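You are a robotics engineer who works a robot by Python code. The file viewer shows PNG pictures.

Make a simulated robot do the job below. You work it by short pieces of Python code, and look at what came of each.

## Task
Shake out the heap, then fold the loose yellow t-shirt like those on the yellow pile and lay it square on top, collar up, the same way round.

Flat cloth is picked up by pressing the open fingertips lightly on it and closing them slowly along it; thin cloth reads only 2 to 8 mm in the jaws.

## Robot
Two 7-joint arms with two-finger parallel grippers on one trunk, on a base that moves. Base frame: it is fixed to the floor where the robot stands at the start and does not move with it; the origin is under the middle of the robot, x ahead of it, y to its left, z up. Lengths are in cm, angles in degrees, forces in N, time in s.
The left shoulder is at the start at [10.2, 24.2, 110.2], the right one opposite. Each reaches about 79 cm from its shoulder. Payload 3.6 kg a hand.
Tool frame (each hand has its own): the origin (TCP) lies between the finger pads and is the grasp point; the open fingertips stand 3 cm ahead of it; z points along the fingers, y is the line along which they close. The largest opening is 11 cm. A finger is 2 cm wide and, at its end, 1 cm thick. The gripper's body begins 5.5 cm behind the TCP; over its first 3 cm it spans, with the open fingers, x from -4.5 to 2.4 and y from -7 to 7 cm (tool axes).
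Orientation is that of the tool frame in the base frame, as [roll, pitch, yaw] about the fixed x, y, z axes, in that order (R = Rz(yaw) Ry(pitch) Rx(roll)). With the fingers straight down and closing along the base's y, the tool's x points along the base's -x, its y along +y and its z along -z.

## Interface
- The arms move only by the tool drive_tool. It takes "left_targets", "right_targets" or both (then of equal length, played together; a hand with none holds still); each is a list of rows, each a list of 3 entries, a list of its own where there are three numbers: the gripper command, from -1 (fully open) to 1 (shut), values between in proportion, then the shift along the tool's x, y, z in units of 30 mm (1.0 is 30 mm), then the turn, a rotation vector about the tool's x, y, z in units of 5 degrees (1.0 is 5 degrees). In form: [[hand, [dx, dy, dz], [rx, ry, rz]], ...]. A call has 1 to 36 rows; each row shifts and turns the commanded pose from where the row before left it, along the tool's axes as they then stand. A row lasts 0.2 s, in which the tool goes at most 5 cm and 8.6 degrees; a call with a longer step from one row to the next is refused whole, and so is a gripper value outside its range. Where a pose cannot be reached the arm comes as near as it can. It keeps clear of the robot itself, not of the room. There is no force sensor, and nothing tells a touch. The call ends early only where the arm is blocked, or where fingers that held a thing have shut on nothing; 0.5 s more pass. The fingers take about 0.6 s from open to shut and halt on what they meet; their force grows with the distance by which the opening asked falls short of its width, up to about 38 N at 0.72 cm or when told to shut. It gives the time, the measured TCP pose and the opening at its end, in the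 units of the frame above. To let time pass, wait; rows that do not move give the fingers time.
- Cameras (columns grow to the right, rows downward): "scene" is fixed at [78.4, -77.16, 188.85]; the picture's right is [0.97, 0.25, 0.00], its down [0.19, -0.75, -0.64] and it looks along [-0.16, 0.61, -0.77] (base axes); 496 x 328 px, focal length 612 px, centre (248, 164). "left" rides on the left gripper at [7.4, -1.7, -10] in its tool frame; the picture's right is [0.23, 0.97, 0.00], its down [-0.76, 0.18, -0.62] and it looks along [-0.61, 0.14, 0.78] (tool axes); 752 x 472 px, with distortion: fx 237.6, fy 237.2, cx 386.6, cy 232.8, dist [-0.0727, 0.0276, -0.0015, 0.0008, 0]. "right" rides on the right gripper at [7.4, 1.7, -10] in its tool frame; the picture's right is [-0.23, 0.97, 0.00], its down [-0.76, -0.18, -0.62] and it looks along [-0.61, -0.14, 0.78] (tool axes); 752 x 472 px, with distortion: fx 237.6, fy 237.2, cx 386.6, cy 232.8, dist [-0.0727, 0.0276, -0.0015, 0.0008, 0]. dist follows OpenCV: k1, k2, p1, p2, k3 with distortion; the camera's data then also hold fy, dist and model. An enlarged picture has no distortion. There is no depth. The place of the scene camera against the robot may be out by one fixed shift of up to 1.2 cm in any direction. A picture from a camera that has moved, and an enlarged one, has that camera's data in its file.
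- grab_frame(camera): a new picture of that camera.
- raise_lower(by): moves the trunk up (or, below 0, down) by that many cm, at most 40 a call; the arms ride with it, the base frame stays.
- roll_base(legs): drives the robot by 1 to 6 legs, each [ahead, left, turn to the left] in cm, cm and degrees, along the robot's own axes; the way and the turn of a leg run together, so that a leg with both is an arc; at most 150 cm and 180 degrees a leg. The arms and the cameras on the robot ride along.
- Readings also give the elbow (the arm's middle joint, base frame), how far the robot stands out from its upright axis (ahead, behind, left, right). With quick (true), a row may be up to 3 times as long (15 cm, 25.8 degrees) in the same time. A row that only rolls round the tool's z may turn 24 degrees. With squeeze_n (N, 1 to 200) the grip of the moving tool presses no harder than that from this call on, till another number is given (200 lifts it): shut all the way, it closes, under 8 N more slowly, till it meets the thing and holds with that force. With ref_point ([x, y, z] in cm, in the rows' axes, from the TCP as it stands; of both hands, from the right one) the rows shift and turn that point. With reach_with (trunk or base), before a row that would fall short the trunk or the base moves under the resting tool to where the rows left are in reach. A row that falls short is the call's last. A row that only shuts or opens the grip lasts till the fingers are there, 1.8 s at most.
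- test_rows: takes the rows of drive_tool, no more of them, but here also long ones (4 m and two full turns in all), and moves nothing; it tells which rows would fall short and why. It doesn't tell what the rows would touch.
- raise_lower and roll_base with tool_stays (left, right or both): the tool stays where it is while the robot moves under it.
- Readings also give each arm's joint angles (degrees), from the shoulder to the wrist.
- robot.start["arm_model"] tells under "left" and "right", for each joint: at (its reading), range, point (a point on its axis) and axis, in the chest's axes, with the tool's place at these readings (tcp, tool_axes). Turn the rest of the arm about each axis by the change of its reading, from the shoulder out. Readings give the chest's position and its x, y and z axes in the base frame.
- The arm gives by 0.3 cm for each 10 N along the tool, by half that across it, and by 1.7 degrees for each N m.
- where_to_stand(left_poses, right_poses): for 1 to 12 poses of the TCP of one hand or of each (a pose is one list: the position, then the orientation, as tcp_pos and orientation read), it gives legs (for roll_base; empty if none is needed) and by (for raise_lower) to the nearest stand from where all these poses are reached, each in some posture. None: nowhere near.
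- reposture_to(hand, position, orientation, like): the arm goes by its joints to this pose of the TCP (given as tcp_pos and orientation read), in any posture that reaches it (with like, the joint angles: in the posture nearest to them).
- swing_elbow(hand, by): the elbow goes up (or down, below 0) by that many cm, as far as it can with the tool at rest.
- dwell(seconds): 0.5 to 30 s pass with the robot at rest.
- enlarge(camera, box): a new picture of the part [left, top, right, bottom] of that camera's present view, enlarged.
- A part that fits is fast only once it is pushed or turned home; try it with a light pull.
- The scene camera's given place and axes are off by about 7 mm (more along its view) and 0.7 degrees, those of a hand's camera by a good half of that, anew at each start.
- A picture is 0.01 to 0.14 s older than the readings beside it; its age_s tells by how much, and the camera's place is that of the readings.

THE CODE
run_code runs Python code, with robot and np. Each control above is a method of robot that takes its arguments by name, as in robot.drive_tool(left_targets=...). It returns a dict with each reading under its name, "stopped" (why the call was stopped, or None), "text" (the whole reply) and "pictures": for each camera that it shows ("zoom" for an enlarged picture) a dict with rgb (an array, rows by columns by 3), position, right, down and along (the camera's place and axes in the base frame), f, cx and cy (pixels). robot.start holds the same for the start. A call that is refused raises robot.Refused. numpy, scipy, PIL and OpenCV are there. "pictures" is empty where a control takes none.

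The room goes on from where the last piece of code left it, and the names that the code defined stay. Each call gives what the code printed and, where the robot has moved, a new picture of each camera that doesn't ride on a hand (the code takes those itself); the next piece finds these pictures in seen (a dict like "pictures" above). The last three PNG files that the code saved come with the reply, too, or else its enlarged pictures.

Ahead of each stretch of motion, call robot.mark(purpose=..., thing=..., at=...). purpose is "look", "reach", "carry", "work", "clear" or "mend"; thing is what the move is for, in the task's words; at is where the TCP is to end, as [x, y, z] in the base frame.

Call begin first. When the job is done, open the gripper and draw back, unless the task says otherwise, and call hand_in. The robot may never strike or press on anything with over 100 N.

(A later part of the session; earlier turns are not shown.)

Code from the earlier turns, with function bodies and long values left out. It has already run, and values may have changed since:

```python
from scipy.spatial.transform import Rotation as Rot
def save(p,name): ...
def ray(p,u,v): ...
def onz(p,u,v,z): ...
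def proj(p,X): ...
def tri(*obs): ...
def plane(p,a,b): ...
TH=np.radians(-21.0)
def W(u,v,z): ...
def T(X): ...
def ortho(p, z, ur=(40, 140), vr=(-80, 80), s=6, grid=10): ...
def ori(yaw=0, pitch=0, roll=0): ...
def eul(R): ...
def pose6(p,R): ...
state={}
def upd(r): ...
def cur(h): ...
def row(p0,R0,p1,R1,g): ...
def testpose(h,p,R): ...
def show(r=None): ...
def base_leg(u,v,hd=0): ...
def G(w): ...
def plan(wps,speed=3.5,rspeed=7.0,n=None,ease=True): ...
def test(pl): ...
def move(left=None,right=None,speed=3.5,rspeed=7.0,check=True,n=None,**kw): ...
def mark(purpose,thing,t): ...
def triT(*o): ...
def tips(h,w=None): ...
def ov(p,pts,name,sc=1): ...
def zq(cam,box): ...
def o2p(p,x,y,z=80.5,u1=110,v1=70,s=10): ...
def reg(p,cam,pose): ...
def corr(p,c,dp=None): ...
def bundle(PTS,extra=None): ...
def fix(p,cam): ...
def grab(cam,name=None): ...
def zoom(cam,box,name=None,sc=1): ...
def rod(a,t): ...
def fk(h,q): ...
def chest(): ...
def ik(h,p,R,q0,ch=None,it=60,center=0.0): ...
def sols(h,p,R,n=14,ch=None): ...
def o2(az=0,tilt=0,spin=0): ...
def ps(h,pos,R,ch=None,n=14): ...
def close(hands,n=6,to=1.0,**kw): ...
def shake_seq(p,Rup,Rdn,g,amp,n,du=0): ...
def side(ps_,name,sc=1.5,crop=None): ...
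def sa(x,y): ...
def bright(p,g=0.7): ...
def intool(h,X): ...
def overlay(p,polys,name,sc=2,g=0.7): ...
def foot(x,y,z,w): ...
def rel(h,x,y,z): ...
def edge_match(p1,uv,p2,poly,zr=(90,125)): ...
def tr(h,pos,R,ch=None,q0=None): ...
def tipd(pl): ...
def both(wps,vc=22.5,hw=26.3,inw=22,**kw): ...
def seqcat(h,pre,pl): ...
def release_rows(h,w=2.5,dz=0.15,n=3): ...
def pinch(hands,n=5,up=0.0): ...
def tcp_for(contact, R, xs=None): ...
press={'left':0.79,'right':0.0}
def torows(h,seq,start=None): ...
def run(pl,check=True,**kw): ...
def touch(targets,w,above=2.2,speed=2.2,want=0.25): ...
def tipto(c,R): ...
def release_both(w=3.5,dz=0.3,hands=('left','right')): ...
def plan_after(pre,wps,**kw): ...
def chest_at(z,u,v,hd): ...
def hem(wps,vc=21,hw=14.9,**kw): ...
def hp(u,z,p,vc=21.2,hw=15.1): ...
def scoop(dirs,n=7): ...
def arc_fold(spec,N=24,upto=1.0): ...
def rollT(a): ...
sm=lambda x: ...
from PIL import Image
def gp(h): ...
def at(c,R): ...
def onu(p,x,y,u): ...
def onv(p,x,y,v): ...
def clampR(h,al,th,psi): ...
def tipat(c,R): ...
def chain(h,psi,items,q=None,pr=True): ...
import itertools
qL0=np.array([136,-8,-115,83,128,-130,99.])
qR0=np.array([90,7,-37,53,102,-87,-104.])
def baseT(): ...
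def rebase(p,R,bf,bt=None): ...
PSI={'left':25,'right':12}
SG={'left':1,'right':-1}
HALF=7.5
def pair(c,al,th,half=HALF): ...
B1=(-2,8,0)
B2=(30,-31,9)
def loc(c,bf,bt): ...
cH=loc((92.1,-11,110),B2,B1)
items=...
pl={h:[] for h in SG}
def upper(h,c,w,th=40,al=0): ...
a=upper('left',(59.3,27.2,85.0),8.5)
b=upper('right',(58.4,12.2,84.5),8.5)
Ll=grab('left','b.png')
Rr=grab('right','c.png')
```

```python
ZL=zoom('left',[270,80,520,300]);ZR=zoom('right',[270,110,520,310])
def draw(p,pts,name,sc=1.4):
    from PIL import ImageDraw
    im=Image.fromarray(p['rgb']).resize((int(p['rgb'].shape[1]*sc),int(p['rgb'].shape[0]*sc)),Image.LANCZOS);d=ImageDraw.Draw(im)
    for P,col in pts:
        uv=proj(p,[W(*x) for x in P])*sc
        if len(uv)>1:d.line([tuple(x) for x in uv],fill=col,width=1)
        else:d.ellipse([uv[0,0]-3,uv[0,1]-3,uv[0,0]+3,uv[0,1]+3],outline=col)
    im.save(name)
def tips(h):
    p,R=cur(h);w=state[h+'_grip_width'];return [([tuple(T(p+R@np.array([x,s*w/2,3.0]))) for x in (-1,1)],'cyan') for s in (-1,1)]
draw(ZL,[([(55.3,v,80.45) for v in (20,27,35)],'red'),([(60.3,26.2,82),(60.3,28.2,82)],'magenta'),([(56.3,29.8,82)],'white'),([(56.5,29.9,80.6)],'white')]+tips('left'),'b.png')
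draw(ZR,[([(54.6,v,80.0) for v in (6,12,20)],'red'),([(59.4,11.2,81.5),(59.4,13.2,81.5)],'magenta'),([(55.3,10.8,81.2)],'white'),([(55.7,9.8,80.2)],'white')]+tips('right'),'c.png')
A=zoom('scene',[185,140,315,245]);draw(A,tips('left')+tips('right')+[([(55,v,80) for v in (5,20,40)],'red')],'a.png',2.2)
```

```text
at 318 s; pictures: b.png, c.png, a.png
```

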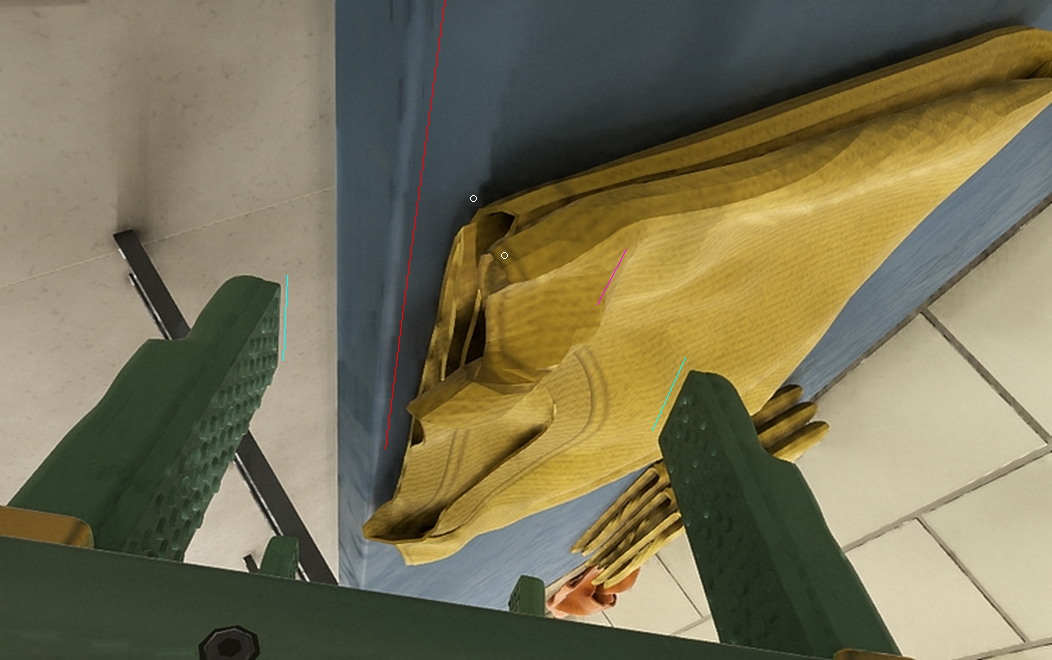

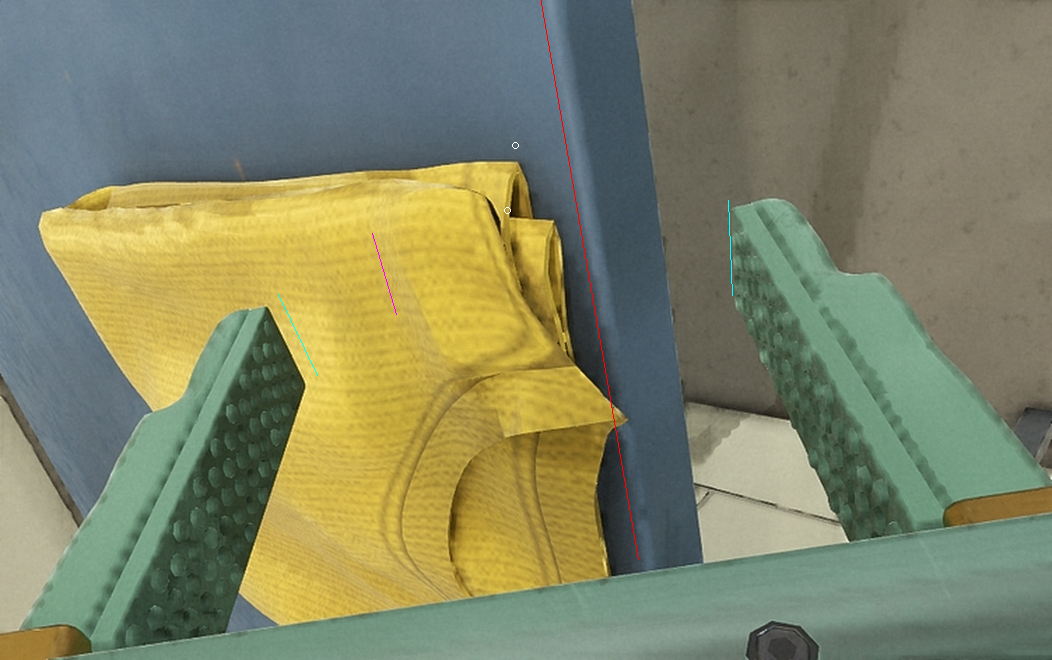

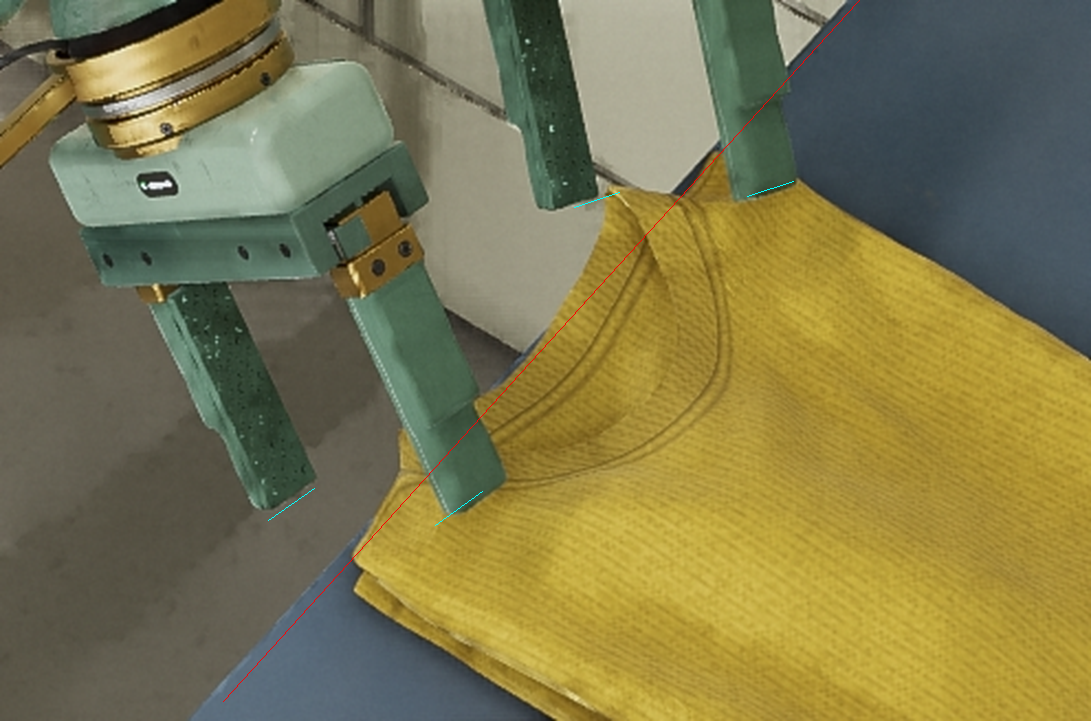

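```python
a0=upper('left',(59.9,27.0,82.8),8.5);b0=upper('right',(59.2,12.4,82.3),8.5)
a=upper('left',(60.2,27.0,80.85),8.5);b=upper('right',(59.5,12.4,80.35),8.5)
run(plan({'left':[(a0[0],a0[1],G(8.5)),(a[0],None)],'right':[(b0[0],b0[1],G(8.5)),(b[0],None)]},speed=1.8))
print(press,T(state['left_tcp_pos'])-a[0],T(state['right_tcp_pos'])-b[0],state['left_grip_width'],state['right_grip_width'])
ZL=zoom('left',[270,80,520,300],'b.png',1.3);ZR=zoom('right',[270,110,520,310],'c.png',1.3)
```

```text
{'left': 0.0, 'right': 0.0} [-0.03820713 -0.01425512  0.12766128] [0.00060931 0.01254377 0.1105911 ] 8.57 8.55
at 320 s; pictures: scene, b.png, c.png
```

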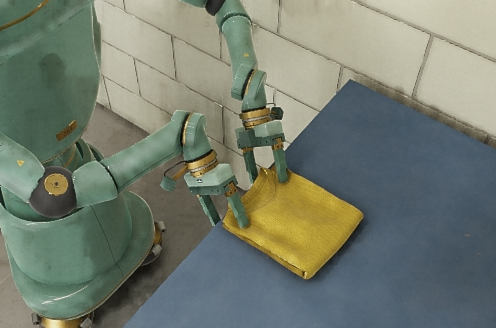

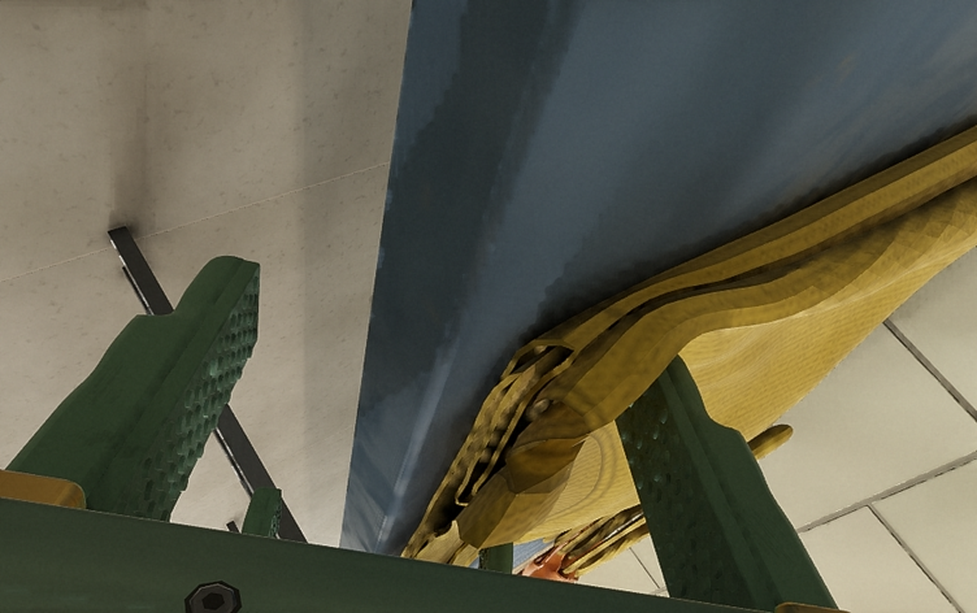

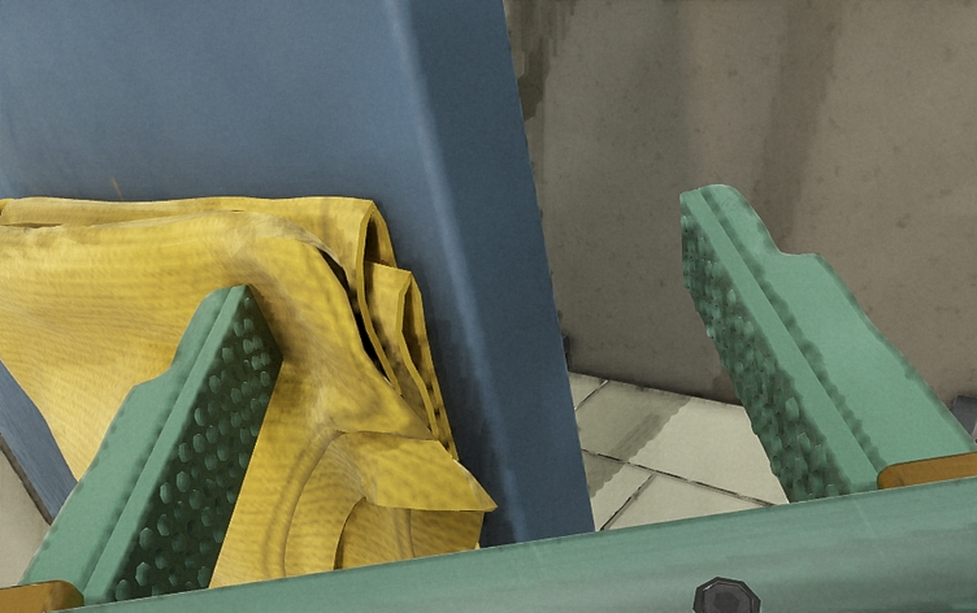

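```python
press['left']=0.128;press['right']=0.11
a=upper('left',(55.9,27.0,80.8),8.5);b=upper('right',(55.2,12.4,80.3),8.5)
mark('work','folded yellow t-shirt, slid to the table edge to grasp all its layers',a[0])
pl={h:[] for h in SG}
for h,(e,R),u0,v,z in (('left',a,60.2,27.0,80.8),('right',b,59.5,12.4,80.3)):
    for k in (0.08,0.25,0.5,0.75,0.92,1.0):
        pl[h].append((W(*upper(h,(u0-4.3*k,v,z),8.5)[0]),R,G(8.5)))
run(pl);print(press,T(state['left_tcp_pos'])-a[0],T(state['right_tcp_pos'])-b[0])
A=zoom('scene',[170,130,400,310],'a.png',2.2)
ZL=zoom('left',[270,80,520,300],'b.png',1.3);ZR=zoom('right',[270,110,520,310],'c.png',1.3)
```

```text
{'left': 0.1976612752527842, 'right': 0.16059110302154522} [0.05960676 0.02224006 0.19766128] [ 0.03231935 -0.02989319  0.1605911 ]
at 322 s; pictures: scene, a.png, b.png, c.png
```

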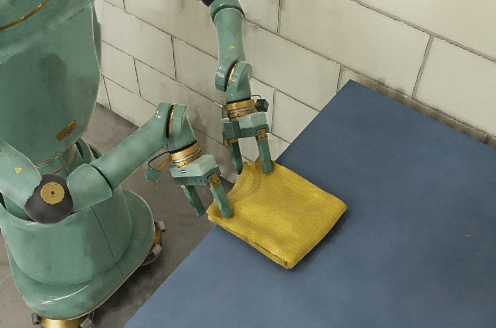

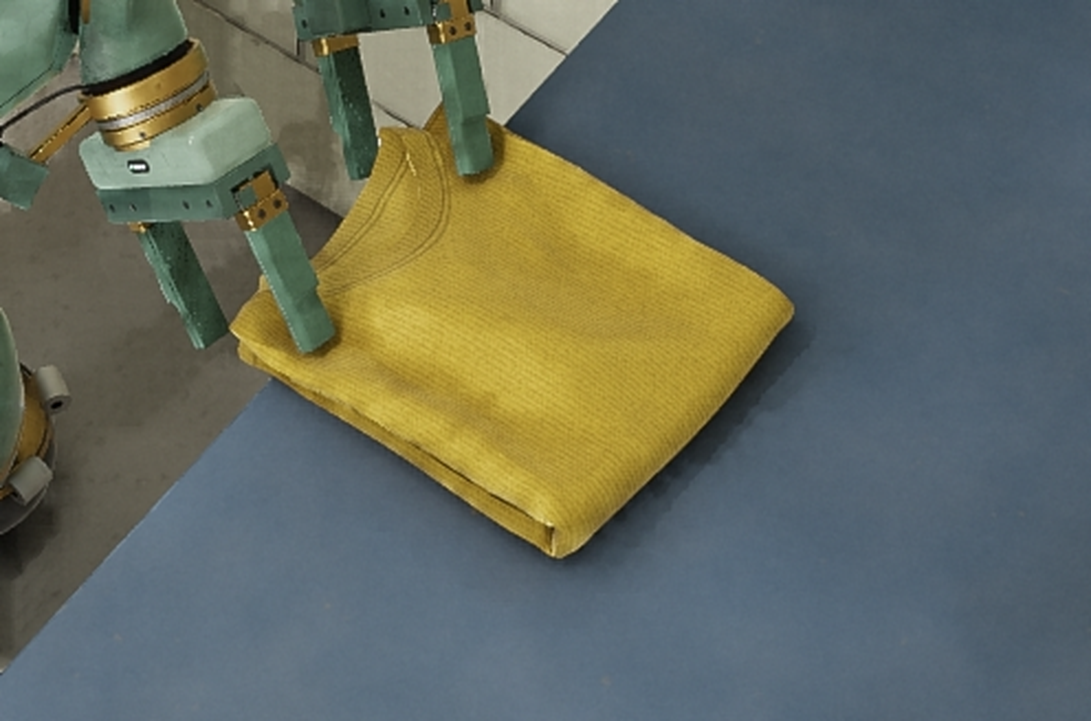

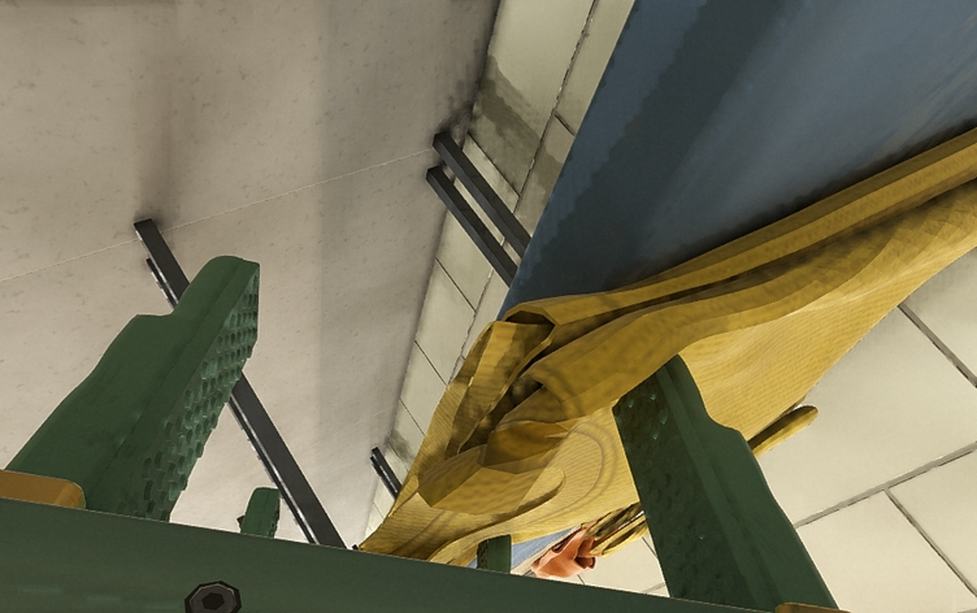

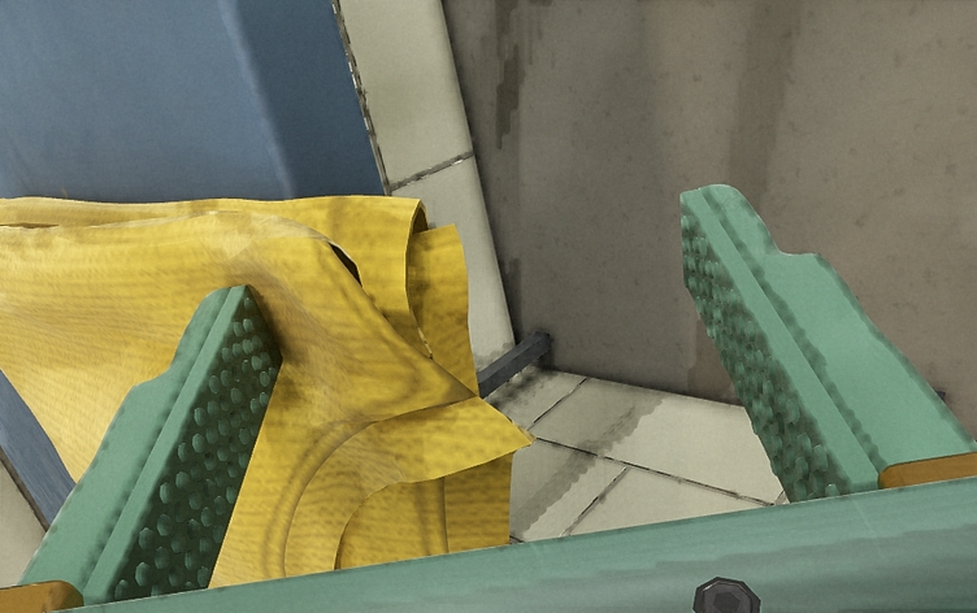

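```python
def tl_(h,c):
    p,R=cur(h);return (R.T@(W(*c)-p)).round(1)
for v in (27.6,28.2,28.8):
    c=onv(ZL,488/1.3,326/1.3,v);print('L inner hem corner',c,tl_('left',c))
for v in (29.0,29.5):
    c=onv(ZL,507/1.3,318/1.3,v);print('L outer hem corner',c,tl_('left',c))
for v in (11.0,11.4,11.8):
    c=onv(ZR,455/1.3,226/1.3,v);print('R inner hem corner',c,tl_('right',c))
for v in (9.9,10.3):
    c=onv(ZR,420/1.3,199/1.3,v);print('R outer hem corner',c,tl_('right',c))
print(triT((ZR,420/1.3,199/1.3),(A,238/2.2,357/2.2)))
```

```text
L inner hem corner [53.3 27.6 79. ] [0.5 0.7 2.8]
L inner hem corner [52.9 28.2 79.3] [0.9 0.6 2.1]
L inner hem corner [52.5 28.8 79.6] [1.2 0.5 1.4]
L outer hem corner [52.9 29.  79.7] [1.5 0.9 1.5]
L outer hem corner [52.5 29.5 79.9] [1.8 0.7 0.9]
R inner hem corner [51.1 11.  78.8] [1.6 0.1 2. ]
R inner hem corner [52.3 11.4 77.7] [ 0.9 -0.1  3.5]
R inner hem corner [53.4 11.8 76.7] [ 0.2 -0.3  4.9]
R outer hem corner [49.7  9.9 80.7] [ 3.2 -0.1 -0. ]
R outer hem corner [51.2 10.3 79.4] [ 2.4 -0.4  1.8]
(array([51.84, 10.54, 78.87]), [0.07, 0.07])
at 322 s; pictures: none, as the robot has not moved
```

```python
def line2(obs):
    A_=[];b_=[]
    for p,x,y in obs:
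        o,d=ray(p,x,y);o=T(o);d=T(d);n=np.array([d[2],-d[0]]);n/=np.linalg.norm(n);A_.append(n);b_.append(n@o[[0,2]])
    return np.linalg.lstsq(np.array(A_),np.array(b_),rcond=None)[0].round(2)
print('R lower edge',line2([(Rr,430,140),(ZR,381/1.3,170/1.3)]),'R top edge',line2([(Rr,405,140),(ZR,285/1.3,170/1.3)]))
print('L lower edge',line2([(Ll,331,130),(ZL,550/1.3,200/1.3)]),'L top edge',line2([(Ll,352,130),(ZL,665/1.3,200/1.3)]))
for h,u0,v,z in (('left',55.9,27.0,80.8),('right',55.2,12.4,80.3)):
    for th,w in ((55,3.3),(60,3.3)):
        e,R=upper(h,(u0,v,z),w,th);tr(h,tuple(np.round(e,1).tolist()),R)
```

```text
R lower edge [54.8  77.19] R top edge [55.16 79.37]
L lower edge [54.97 78.06] L top edge [54.87 80.35]
left (52.7, 28.3, 81.2) [35, 53, -48, 113, 34, -39, -31] err 0.0 margin 31 elb [17. 56. 94.]
left (52.7, 28.3, 80.9) [31, 51, -45, 113, 24, -34, -30] err 0.0 margin 31 elb [16. 55. 93.]
right (51.8, 13.0, 80.7) [60, -3, -83, 83, 33, -120, 34] err 0.0 margin 20 elb [ 31. -11.  92.]
right (51.8, 13.0, 80.4) [56, -4, -81, 82, 22, -117, 32] err 0.0 margin 19 elb [ 29. -11.  90.]
at 322 s; pictures: none, as the robot has not moved
```

```python
mark('reach','collar end of the folded yellow t-shirt, all layers',upper('left',(55.9,27,80.8),3.6,56)[0])
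UP={'left':(55.9,27.0,80.8),'right':(55.2,12.4,80.3)}
pl={h:[] for h in SG}
for th,w in ((42,8.2),(46,7.5),(50,6.7),(54,5.9),(56,5.1),(56,4.4),(56,3.8)):
    for h in SG:
        e,R=upper(h,UP[h],w,th);pl[h].append((W(*e),R,G(w)))
run(pl);show();print(press)
ZL=zoom('left',[290,110,500,290],'b.png',1.3);ZR=zoom('right',[280,120,500,290],'c.png',1.3)
```

```text
left T [52.4 28.3 81.1] fing [ 0.75 -0.42 -0.5 ] y [0.56 0.   0.83] w 3.65 elb [17. 56. 94.] q [33.6, 52.6, -47.2, 113.9, 31.3, -38.0, -30.1]
right T [51.6 13.  80.6] fing [ 0.81 -0.21 -0.54] y [-0.55 -0.   -0.83] w 3.85 elb [ 34. -11.  96.] q [71.5, -3.4, -96.8, 83.2, 46.6, -121.4, 48.2]
t 324.1 base [-2.3  7.8] -0.3 out [58.0, 31.0, 55.0, 30.0] chest [  5.3   8.2 112.6] [-23.9, 52.5] stopped None
{'left': 0.17207611968278513, 'right': 0.0}
at 324 s; pictures: scene, b.png, c.png
```

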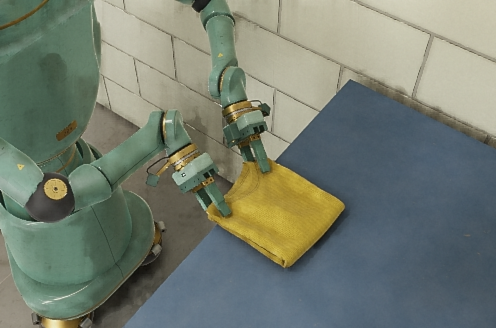

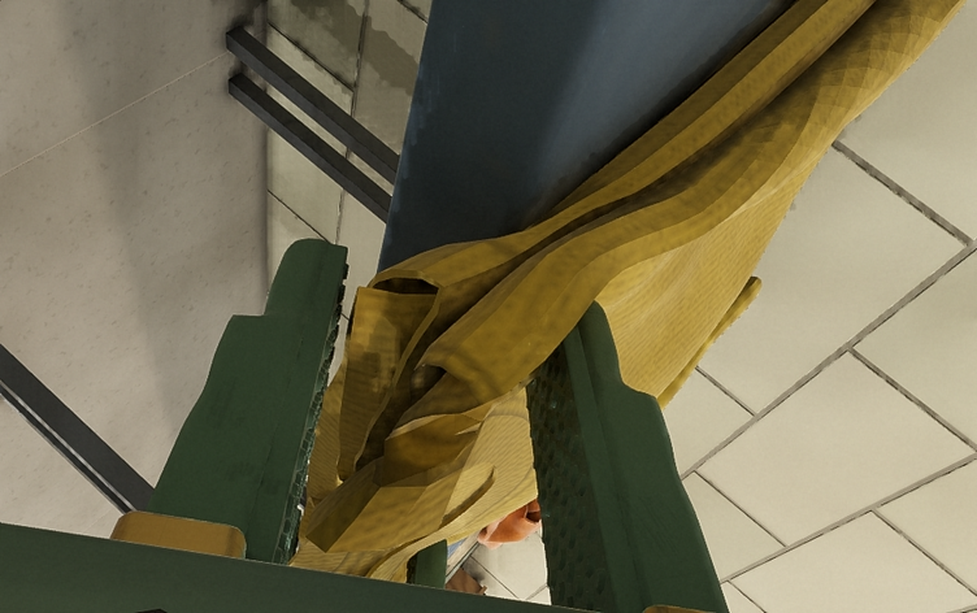

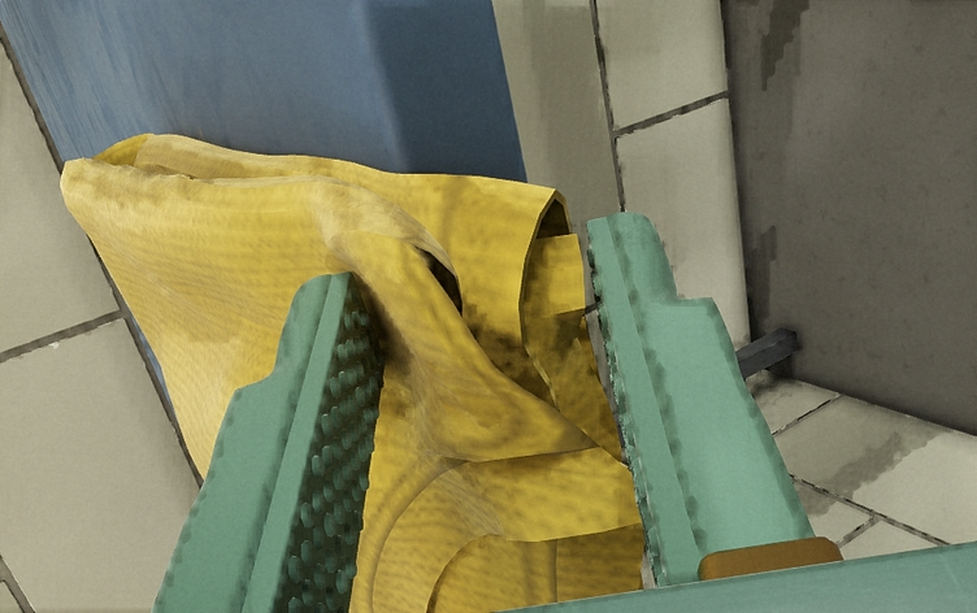

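```python
def lower(h,c,w,th=56,al=0):
    R=clampR(h,al,th,PSI[h]);y0=R[:,1]*SG[h]
    return W(*c)-3.0*R[:,2]+w/2*y0,R
OFF={'left':np.array([0.65,27.0,0.65]),'right':np.array([0,12.4,0.0])}
for h in SG:
    p,R=cur(h);print(h,T(p+3*R[:,2]-state[h+'_grip_width']/2*R[:,1]*SG[h]).round(2))
pl={h:[] for h in SG}
for u,z,w in ((53.4,77.9,3.8),(53.4,78.7,3.8),(53.3,79.5,3.4),(53.3,80.2,3.4),(53.6,80.8,2.9),(54.0,81.0,2.4)):
    for h in SG:
        p,R=lower(h,OFF[h]+[u,0,z],w);pl[h].append((p,R,G(w)))
run(pl);show();print(press)
ZL=zoom('left',[290,110,500,290],'b.png',1.3);ZR=zoom('right',[280,120,500,290],'c.png',1.3)
```

```text
left [53.68 27.03 78.1 ]
right [52.96 12.42 77.36]
left T [53.2 28.2 84.2] fing [ 0.75 -0.42 -0.52] y [ 0.57 -0.    0.82] w 2.33 elb [18. 56. 95.] q [38.4, 54.0, -47.7, 116.6, 37.6, -43.4, -29.2]
right T [52.4 13.1 83.6] fing [ 0.81 -0.21 -0.56] y [-0.57 -0.   -0.82] w 2.33 elb [ 35. -12.  97.] q [74.1, -2.8, -93.6, 86.0, 51.0, -124.6, 47.0]
t 325.9 base [-2.3  7.8] -0.3 out [59.0, 31.0, 56.0, 30.0] chest [  5.4   8.2 112.5] [-23.9, 52.5] stopped None
{'left': 0.0, 'right': 0.0}
at 326 s; pictures: scene, b.png, c.png
```

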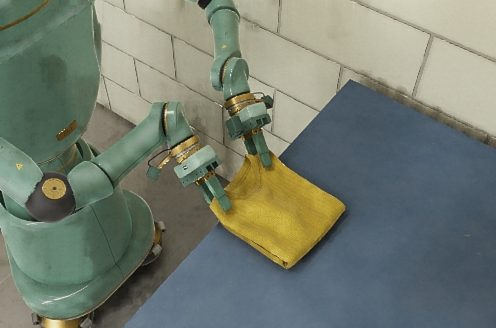

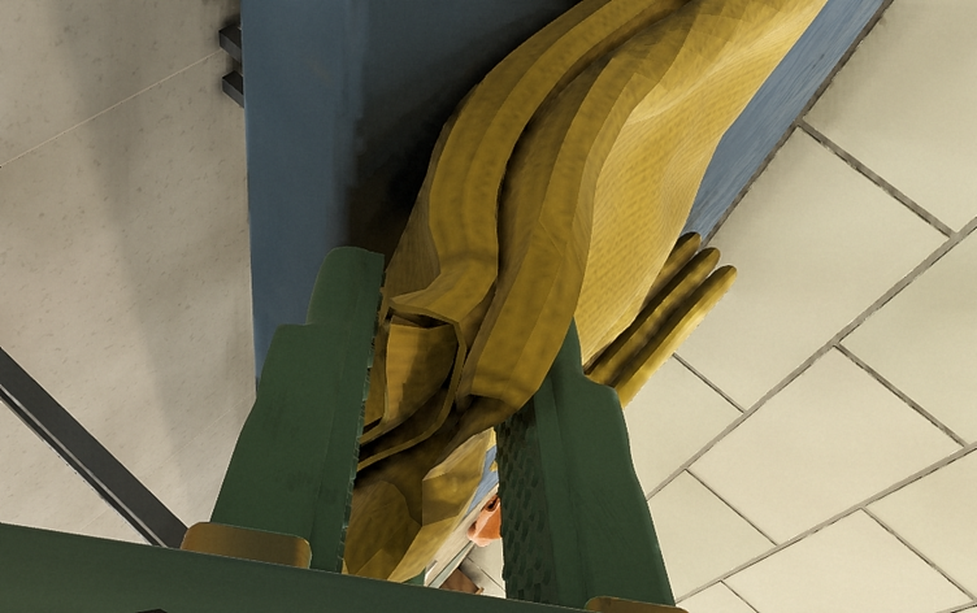

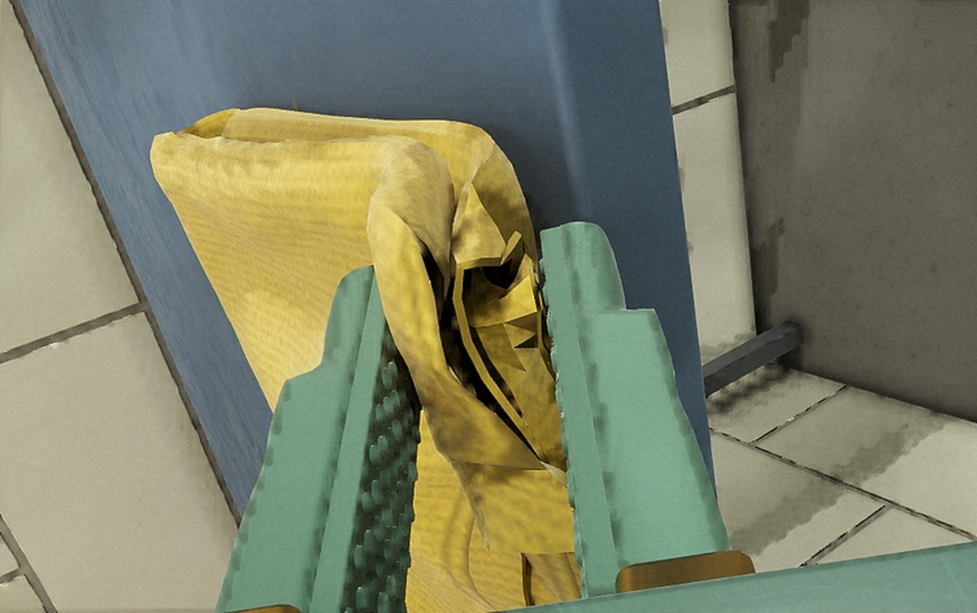

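```python
scoop({'left':-1,'right':+1},n=4);show()
ZL=zoom('left',[290,110,500,290],'b.png',1.3);ZR=zoom('right',[280,120,500,290],'c.png',1.3)
A=zoom('scene',[170,130,400,310],'a.png',2.2)
def tipT(h):
    p,R=cur(h);return T(p+3*R[:,2])
print(tipT('left'),tipT('right'))
```

```text
left T [52.7 28.2 83.5] fing [ 0.75 -0.42 -0.51] y [ 0.56 -0.    0.83] w 0.75 elb [18. 56. 95.] q [36.6, 54.0, -47.3, 116.8, 35.7, -42.5, -28.8]
right T [51.9 13.  82.9] fing [ 0.81 -0.21 -0.55] y [-0.56  0.   -0.83] w 0.75 elb [ 34. -12.  97.] q [73.2, -2.8, -94.3, 86.0, 50.1, -124.6, 47.7]
t 327.3 base [-2.3  7.8] -0.3 out [58.0, 31.0, 56.0, 30.0] chest [  5.4   8.2 112.5] [-23.9, 52.5] stopped None
[54.90624366 26.94814953 81.92913564] [54.29869532 12.40176699 81.22251057]
at 327 s; pictures: scene, b.png, c.png, a.png
```

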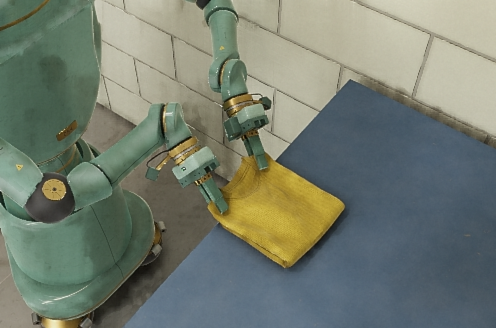

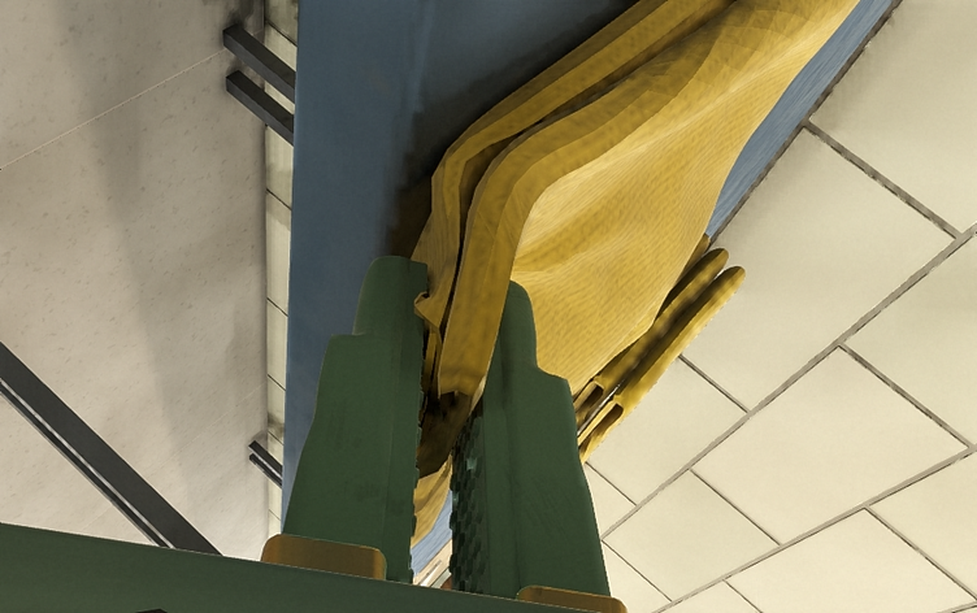

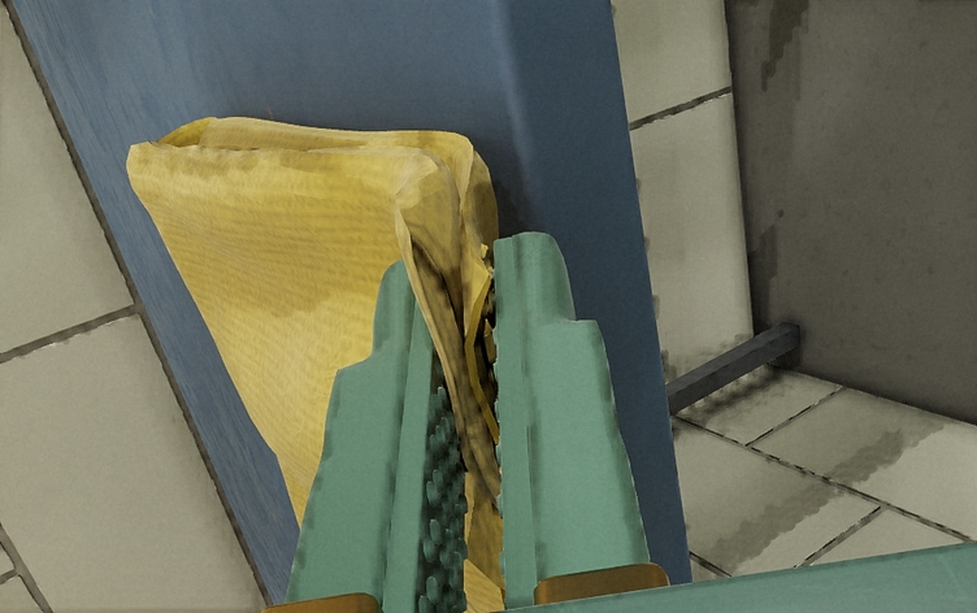

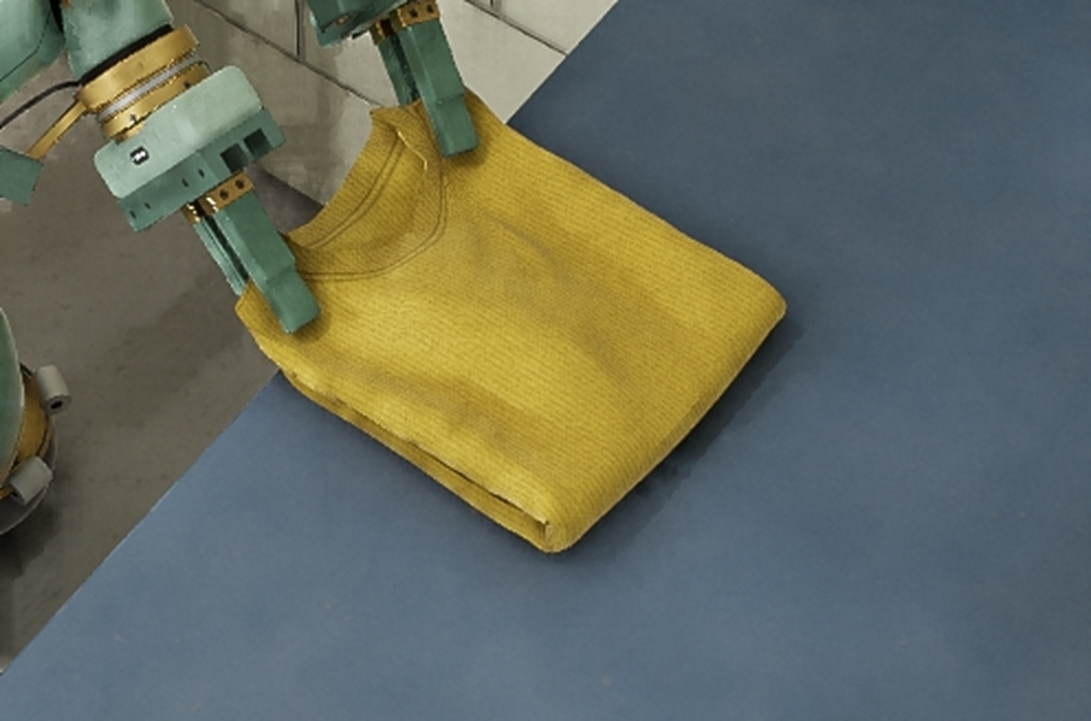

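```python
print('fold ends',T(onz(A,787/2.2,303/2.2,82)).round(1),T(onz(A,565/2.2,545/2.2,81.2)).round(1))
tL=tipT('left');tR=tipT('right')
def pairT(c,al,th,half=7.27,off=(0.6,0,0.7),g=1.0):
    b=np.array([-np.sin(np.radians(al)),np.cos(np.radians(al)),0]);o={}
    for h in SG:
        R=clampR(h,al,th,PSI[h]);t=np.array(c,float)+SG[h]*half*b+(np.array(off) if h=='left' else 0)
        o[h]=(tuple(T(W(*t)-3*R[:,2])),R,g)
    return o
def pairplan(items,**kw):
    w={h:[] for h in SG}
    for it in items:
        o=pairT(*it)
        for h in SG:w[h].append(o[h])
    return plan(w,**kw)
cH=loc((92.3,-11,110),B2,baseT());print(cH)
items=[((56,19.67,86.5),0,55),((60.5,19.67,94),0,50),((65,19.67,101),0,46),((65,19.5,107.5),8,48,7.25,(0.65,0,0.65)),((64,19,110),35,54,7.2,(0.8,0,0.6)),((63,18.5,110),60,58,7.2,(0.9,0,0.55)),(cH,81,60,7.2,(1.0,0,0.55))]
pl=pairplan(items,speed=2.6,rspeed=5.5);print(len(pl['left']),test(pl))
mark('carry','folded yellow t-shirt, to the top of the yellow pile',(85,-30,88))
r=run(pl);show()
A=zoom('scene',[170,90,400,310],'a.png',2.2);Ll=grab('left','b.png');Rr=grab('right','c.png')
```

```text
fold ends [74.3 28.9 82. ] [72.7 10.3 81.2]
(np.float64(62.391395472596706), np.float64(17.475641144767565), 110)
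27 every row is in reach
left T [ 54.7  16.5 111.8] fing [ 0.54  0.71 -0.46] y [0.08 0.5  0.86] w 0.75 elb [ 34.  29. 128.] q [135.4, -1.1, -115.1, 86.1, 133.0, -142.5, 104.8]
right T [ 68.4  14.  111.3] fing [ 0.34  0.81 -0.49] y [-0.08 -0.49 -0.87] w 0.75 elb [ 38. -15. 110.] q [94.9, 1.4, -46.8, 47.4, 105.5, -73.1, -110.1]
t 333.2 base [-2.3  7.8] -0.3 out [76.0, 31.0, 30.0, 31.0] chest [  5.4   8.2 112.6] [-23.9, 52.5] stopped None
at 334 s; pictures: scene, a.png, b.png, c.png
```

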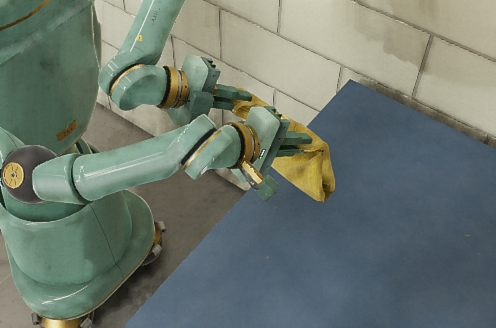

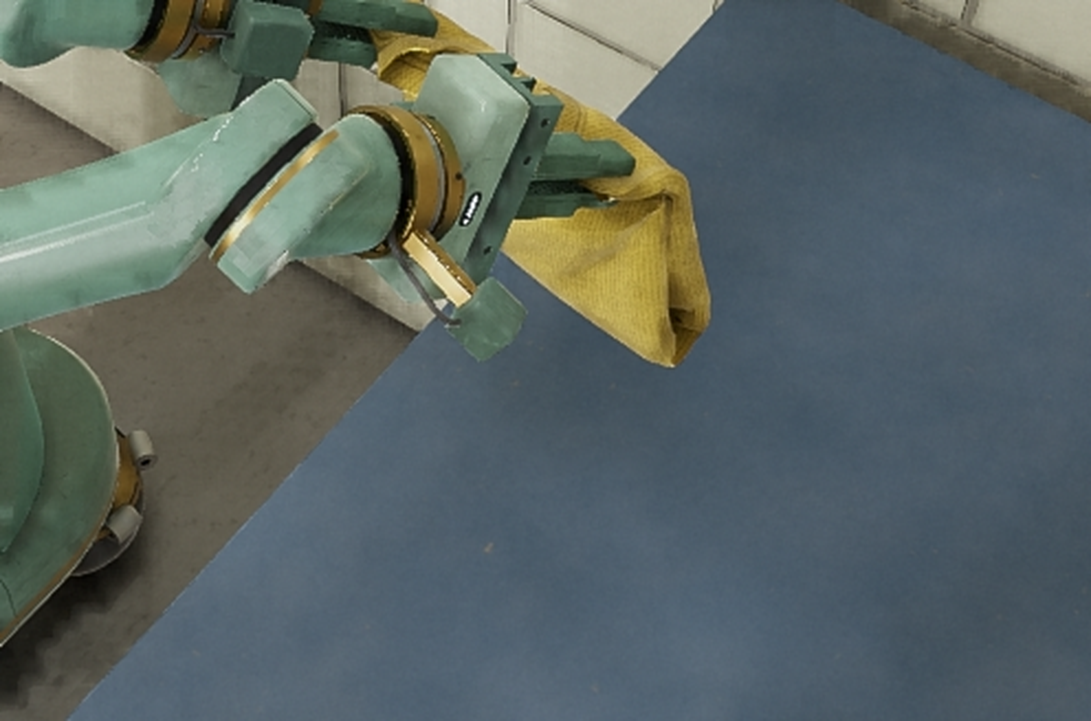

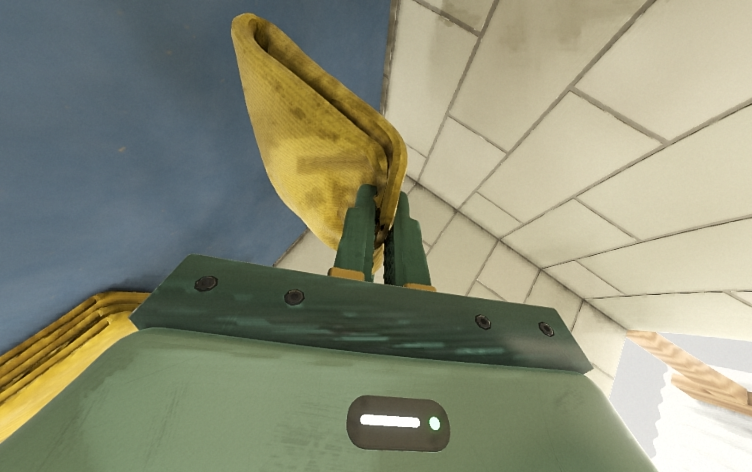

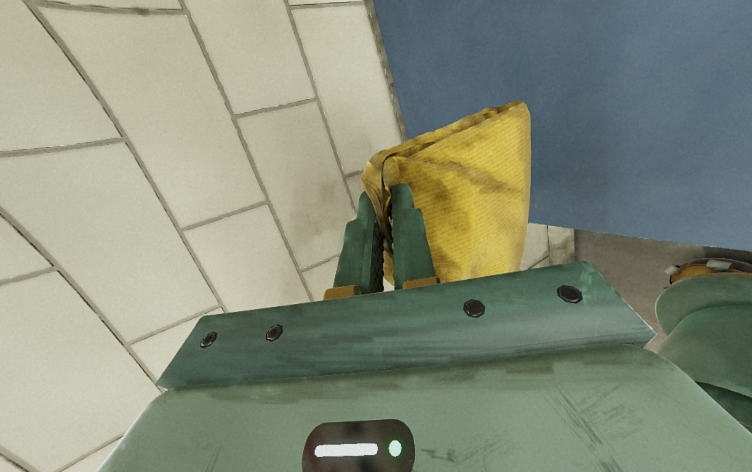

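```python
print(triT((Rr,524,102),(A,672/2.2,366/2.2)),tipT('left'),tipT('right'))
print([onu(Ll,243,14,u).tolist() for u in (52,53,54,55)])
bt=triT((Rr,524,102),(A,672/2.2,366/2.2))[0]
if bt[2]>88:
    upd(robot.roll_base(legs=[base_leg(*B2)]));show()
    print(tipT('left'),tipT('right'))
    Ll=grab('left','b.png');Rr=grab('right','c.png')
```

```text
(array([72.96, 20.4 , 91.59]), [0.21, 0.21]) [ 56.30321934  18.60331454 110.44739821] [ 69.44170082  16.43336055 109.85936852]
[[52.0, 21.3, 97.7], [53.0, 22.2, 96.0], [54.0, 23.2, 94.2], [55.0, 24.2, 92.5]]
left T [ 85.2 -12.7 111.8] fing [ 0.42  0.79 -0.45] y [-0.    0.5   0.87] w 0.75 elb [ 63.  -4. 128.] q [135.5, -1.5, -115.6, 85.8, 133.3, -142.5, 105.0]
right T [ 99.1 -12.9 111.3] fing [ 0.2   0.85 -0.49] y [ 0.   -0.5  -0.87] w 0.75 elb [ 74. -46. 110.] q [94.9, 1.4, -46.8, 47.4, 105.4, -73.1, -110.0]
t 340.6 base [ 30.1 -30.1] 8.9 out [76.0, 32.0, 30.0, 31.0] chest [ 37.9 -28.8 112.5] [-23.9, 52.4] stopped None
[ 86.39775935 -10.31733981 110.45552984] [ 99.75735249 -10.37854753 109.84936852]
at 341 s; pictures: scene, b.png, c.png
```

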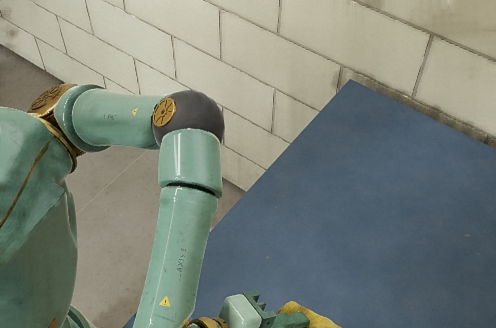

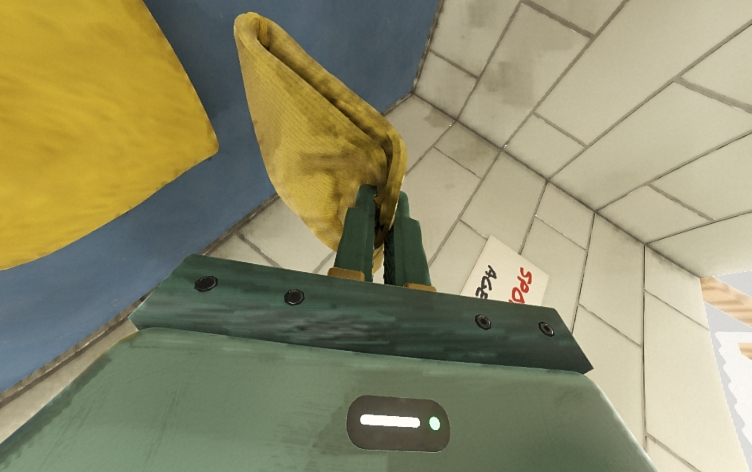

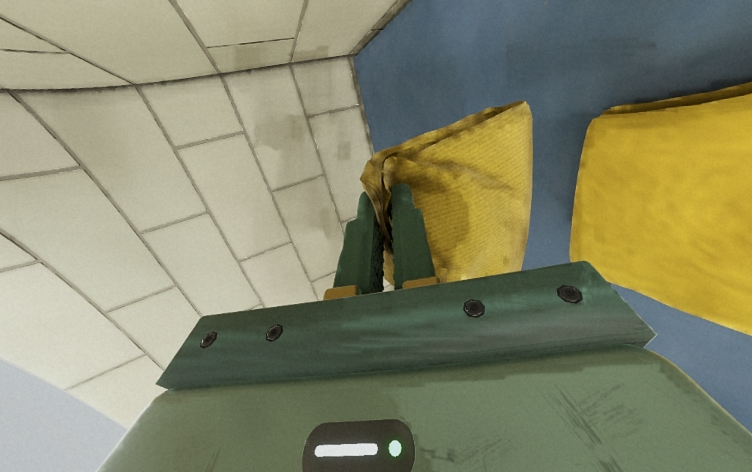

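```python
ortho(Ll,85.2,ur=(76,108),vr=(-38,2),s=22,grid=2).save('a.png');ortho(Rr,85.2,ur=(76,108),vr=(-38,2),s=22,grid=2).save('b.png')
print(T(Ll['position']).round(1),T(Rr['position']).round(1))
print('far fold corner of pile',triT((Ll,218,151),(Rr,594,120)))
print('packet far bottom corner',[onu(Rr,526,102,u).tolist() for u in (101,102,103)])
print('packet near bottom corner',[onu(Ll,243,14,u).tolist() for u in (82,83,84)])
print('packet bottom far L',[onu(Ll,276,195,u).tolist() for u in (101,102,103)],'R near',[onu(Rr,526,260,u).tolist() for u in (84,86,88)])
```

```text
[ 74.  -19.  113.6] [104.6 -23.2 115.4]
far fold corner of pile (array([99.69, -9.82, 86.65]), [0.26, 0.26])
packet far bottom corner [[101.0, 7.3, 72.2], [102.0, -1.3, 84.4], [103.0, -9.8, 96.5]]
packet near bottom corner [[82.0, -8.1, 97.2], [83.0, -6.7, 95.1], [84.0, -5.3, 93.0]]
packet bottom far L [[101.0, -9.0, 96.2], [102.0, -8.6, 95.5], [103.0, -8.3, 94.9]] R near [[84.0, -7.1, 91.6], [86.0, -8.7, 93.9], [88.0, -10.2, 96.3]]
at 341 s; pictures: a.png, b.png
```

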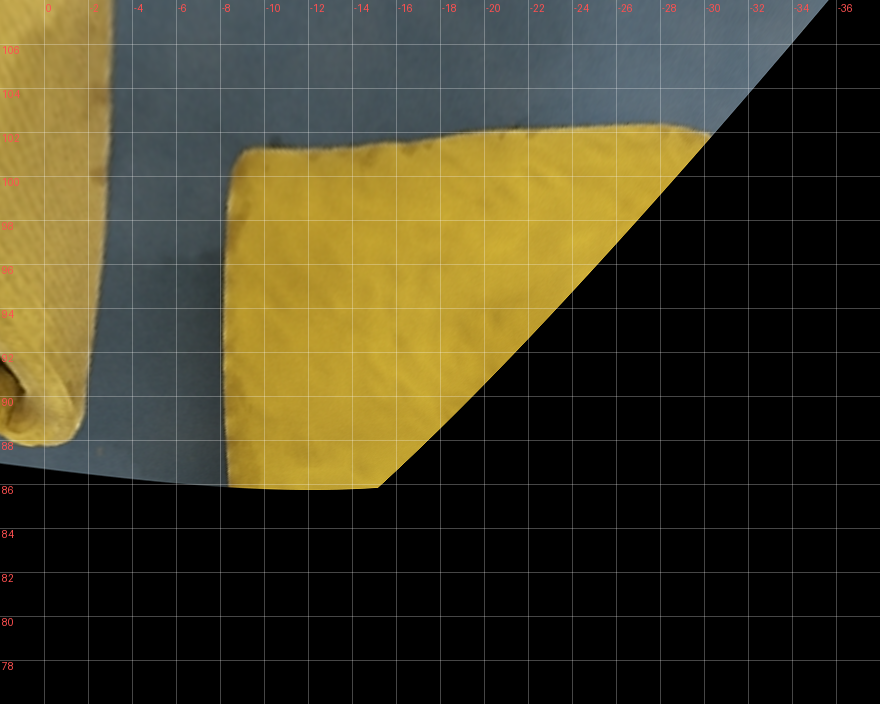

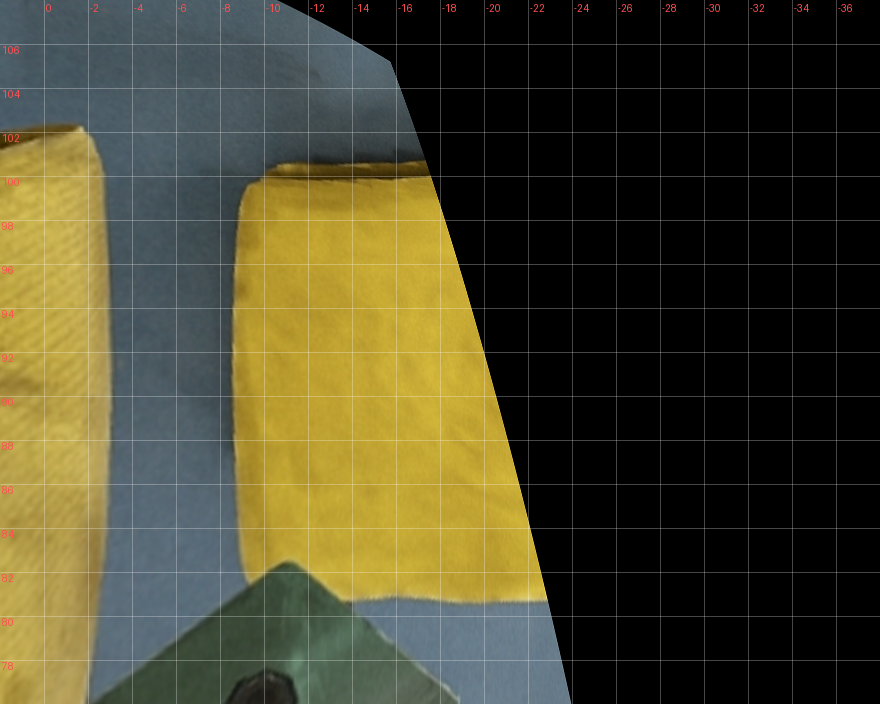

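```python
OF=(1.0,0,0.55);UC=90.3
for ths in ((56,54,52,48,44),(55,52,47,40,34),(55,50,42,34,28)):
    items=[((UC,-11.3,107),90,ths[0],7.2,OF),((UC,-11.6,103.8),90,ths[0],7.2,OF),((UC,-17,101.3),90,ths[1],7.2,OF),((UC,-22,97.3),90,ths[2],7.2,OF),((UC,-26,92),90,ths[3],7.2,OF),((UC,-27.8,87),90,ths[4],7.2,OF),((UC,-32.5,87.3),90,ths[4]-12,7.2,OF),((UC,-33.5,93),90,ths[4]-20,7.2,OF)]
    pl=pairplan(items,speed=2.6,rspeed=5.5);print(ths,len(pl['left']),test(pl)[:330])
```

```text
(56, 54, 52, 48, 44) 19 left hand would fall short: row 15 (row 15: joint 2 at its end (1 is at the shoulder); short by 1.4 cm and 3.0 degrees; the last pose is in reach with the trunk moved by -15.0 cm; with reach_with the robot looks for a place from which the rows are in reach)
(55, 52, 47, 40, 34) 19 every row is in reach
(55, 50, 42, 34, 28) 18 every row is in reach
at 342 s; pictures: scene
```

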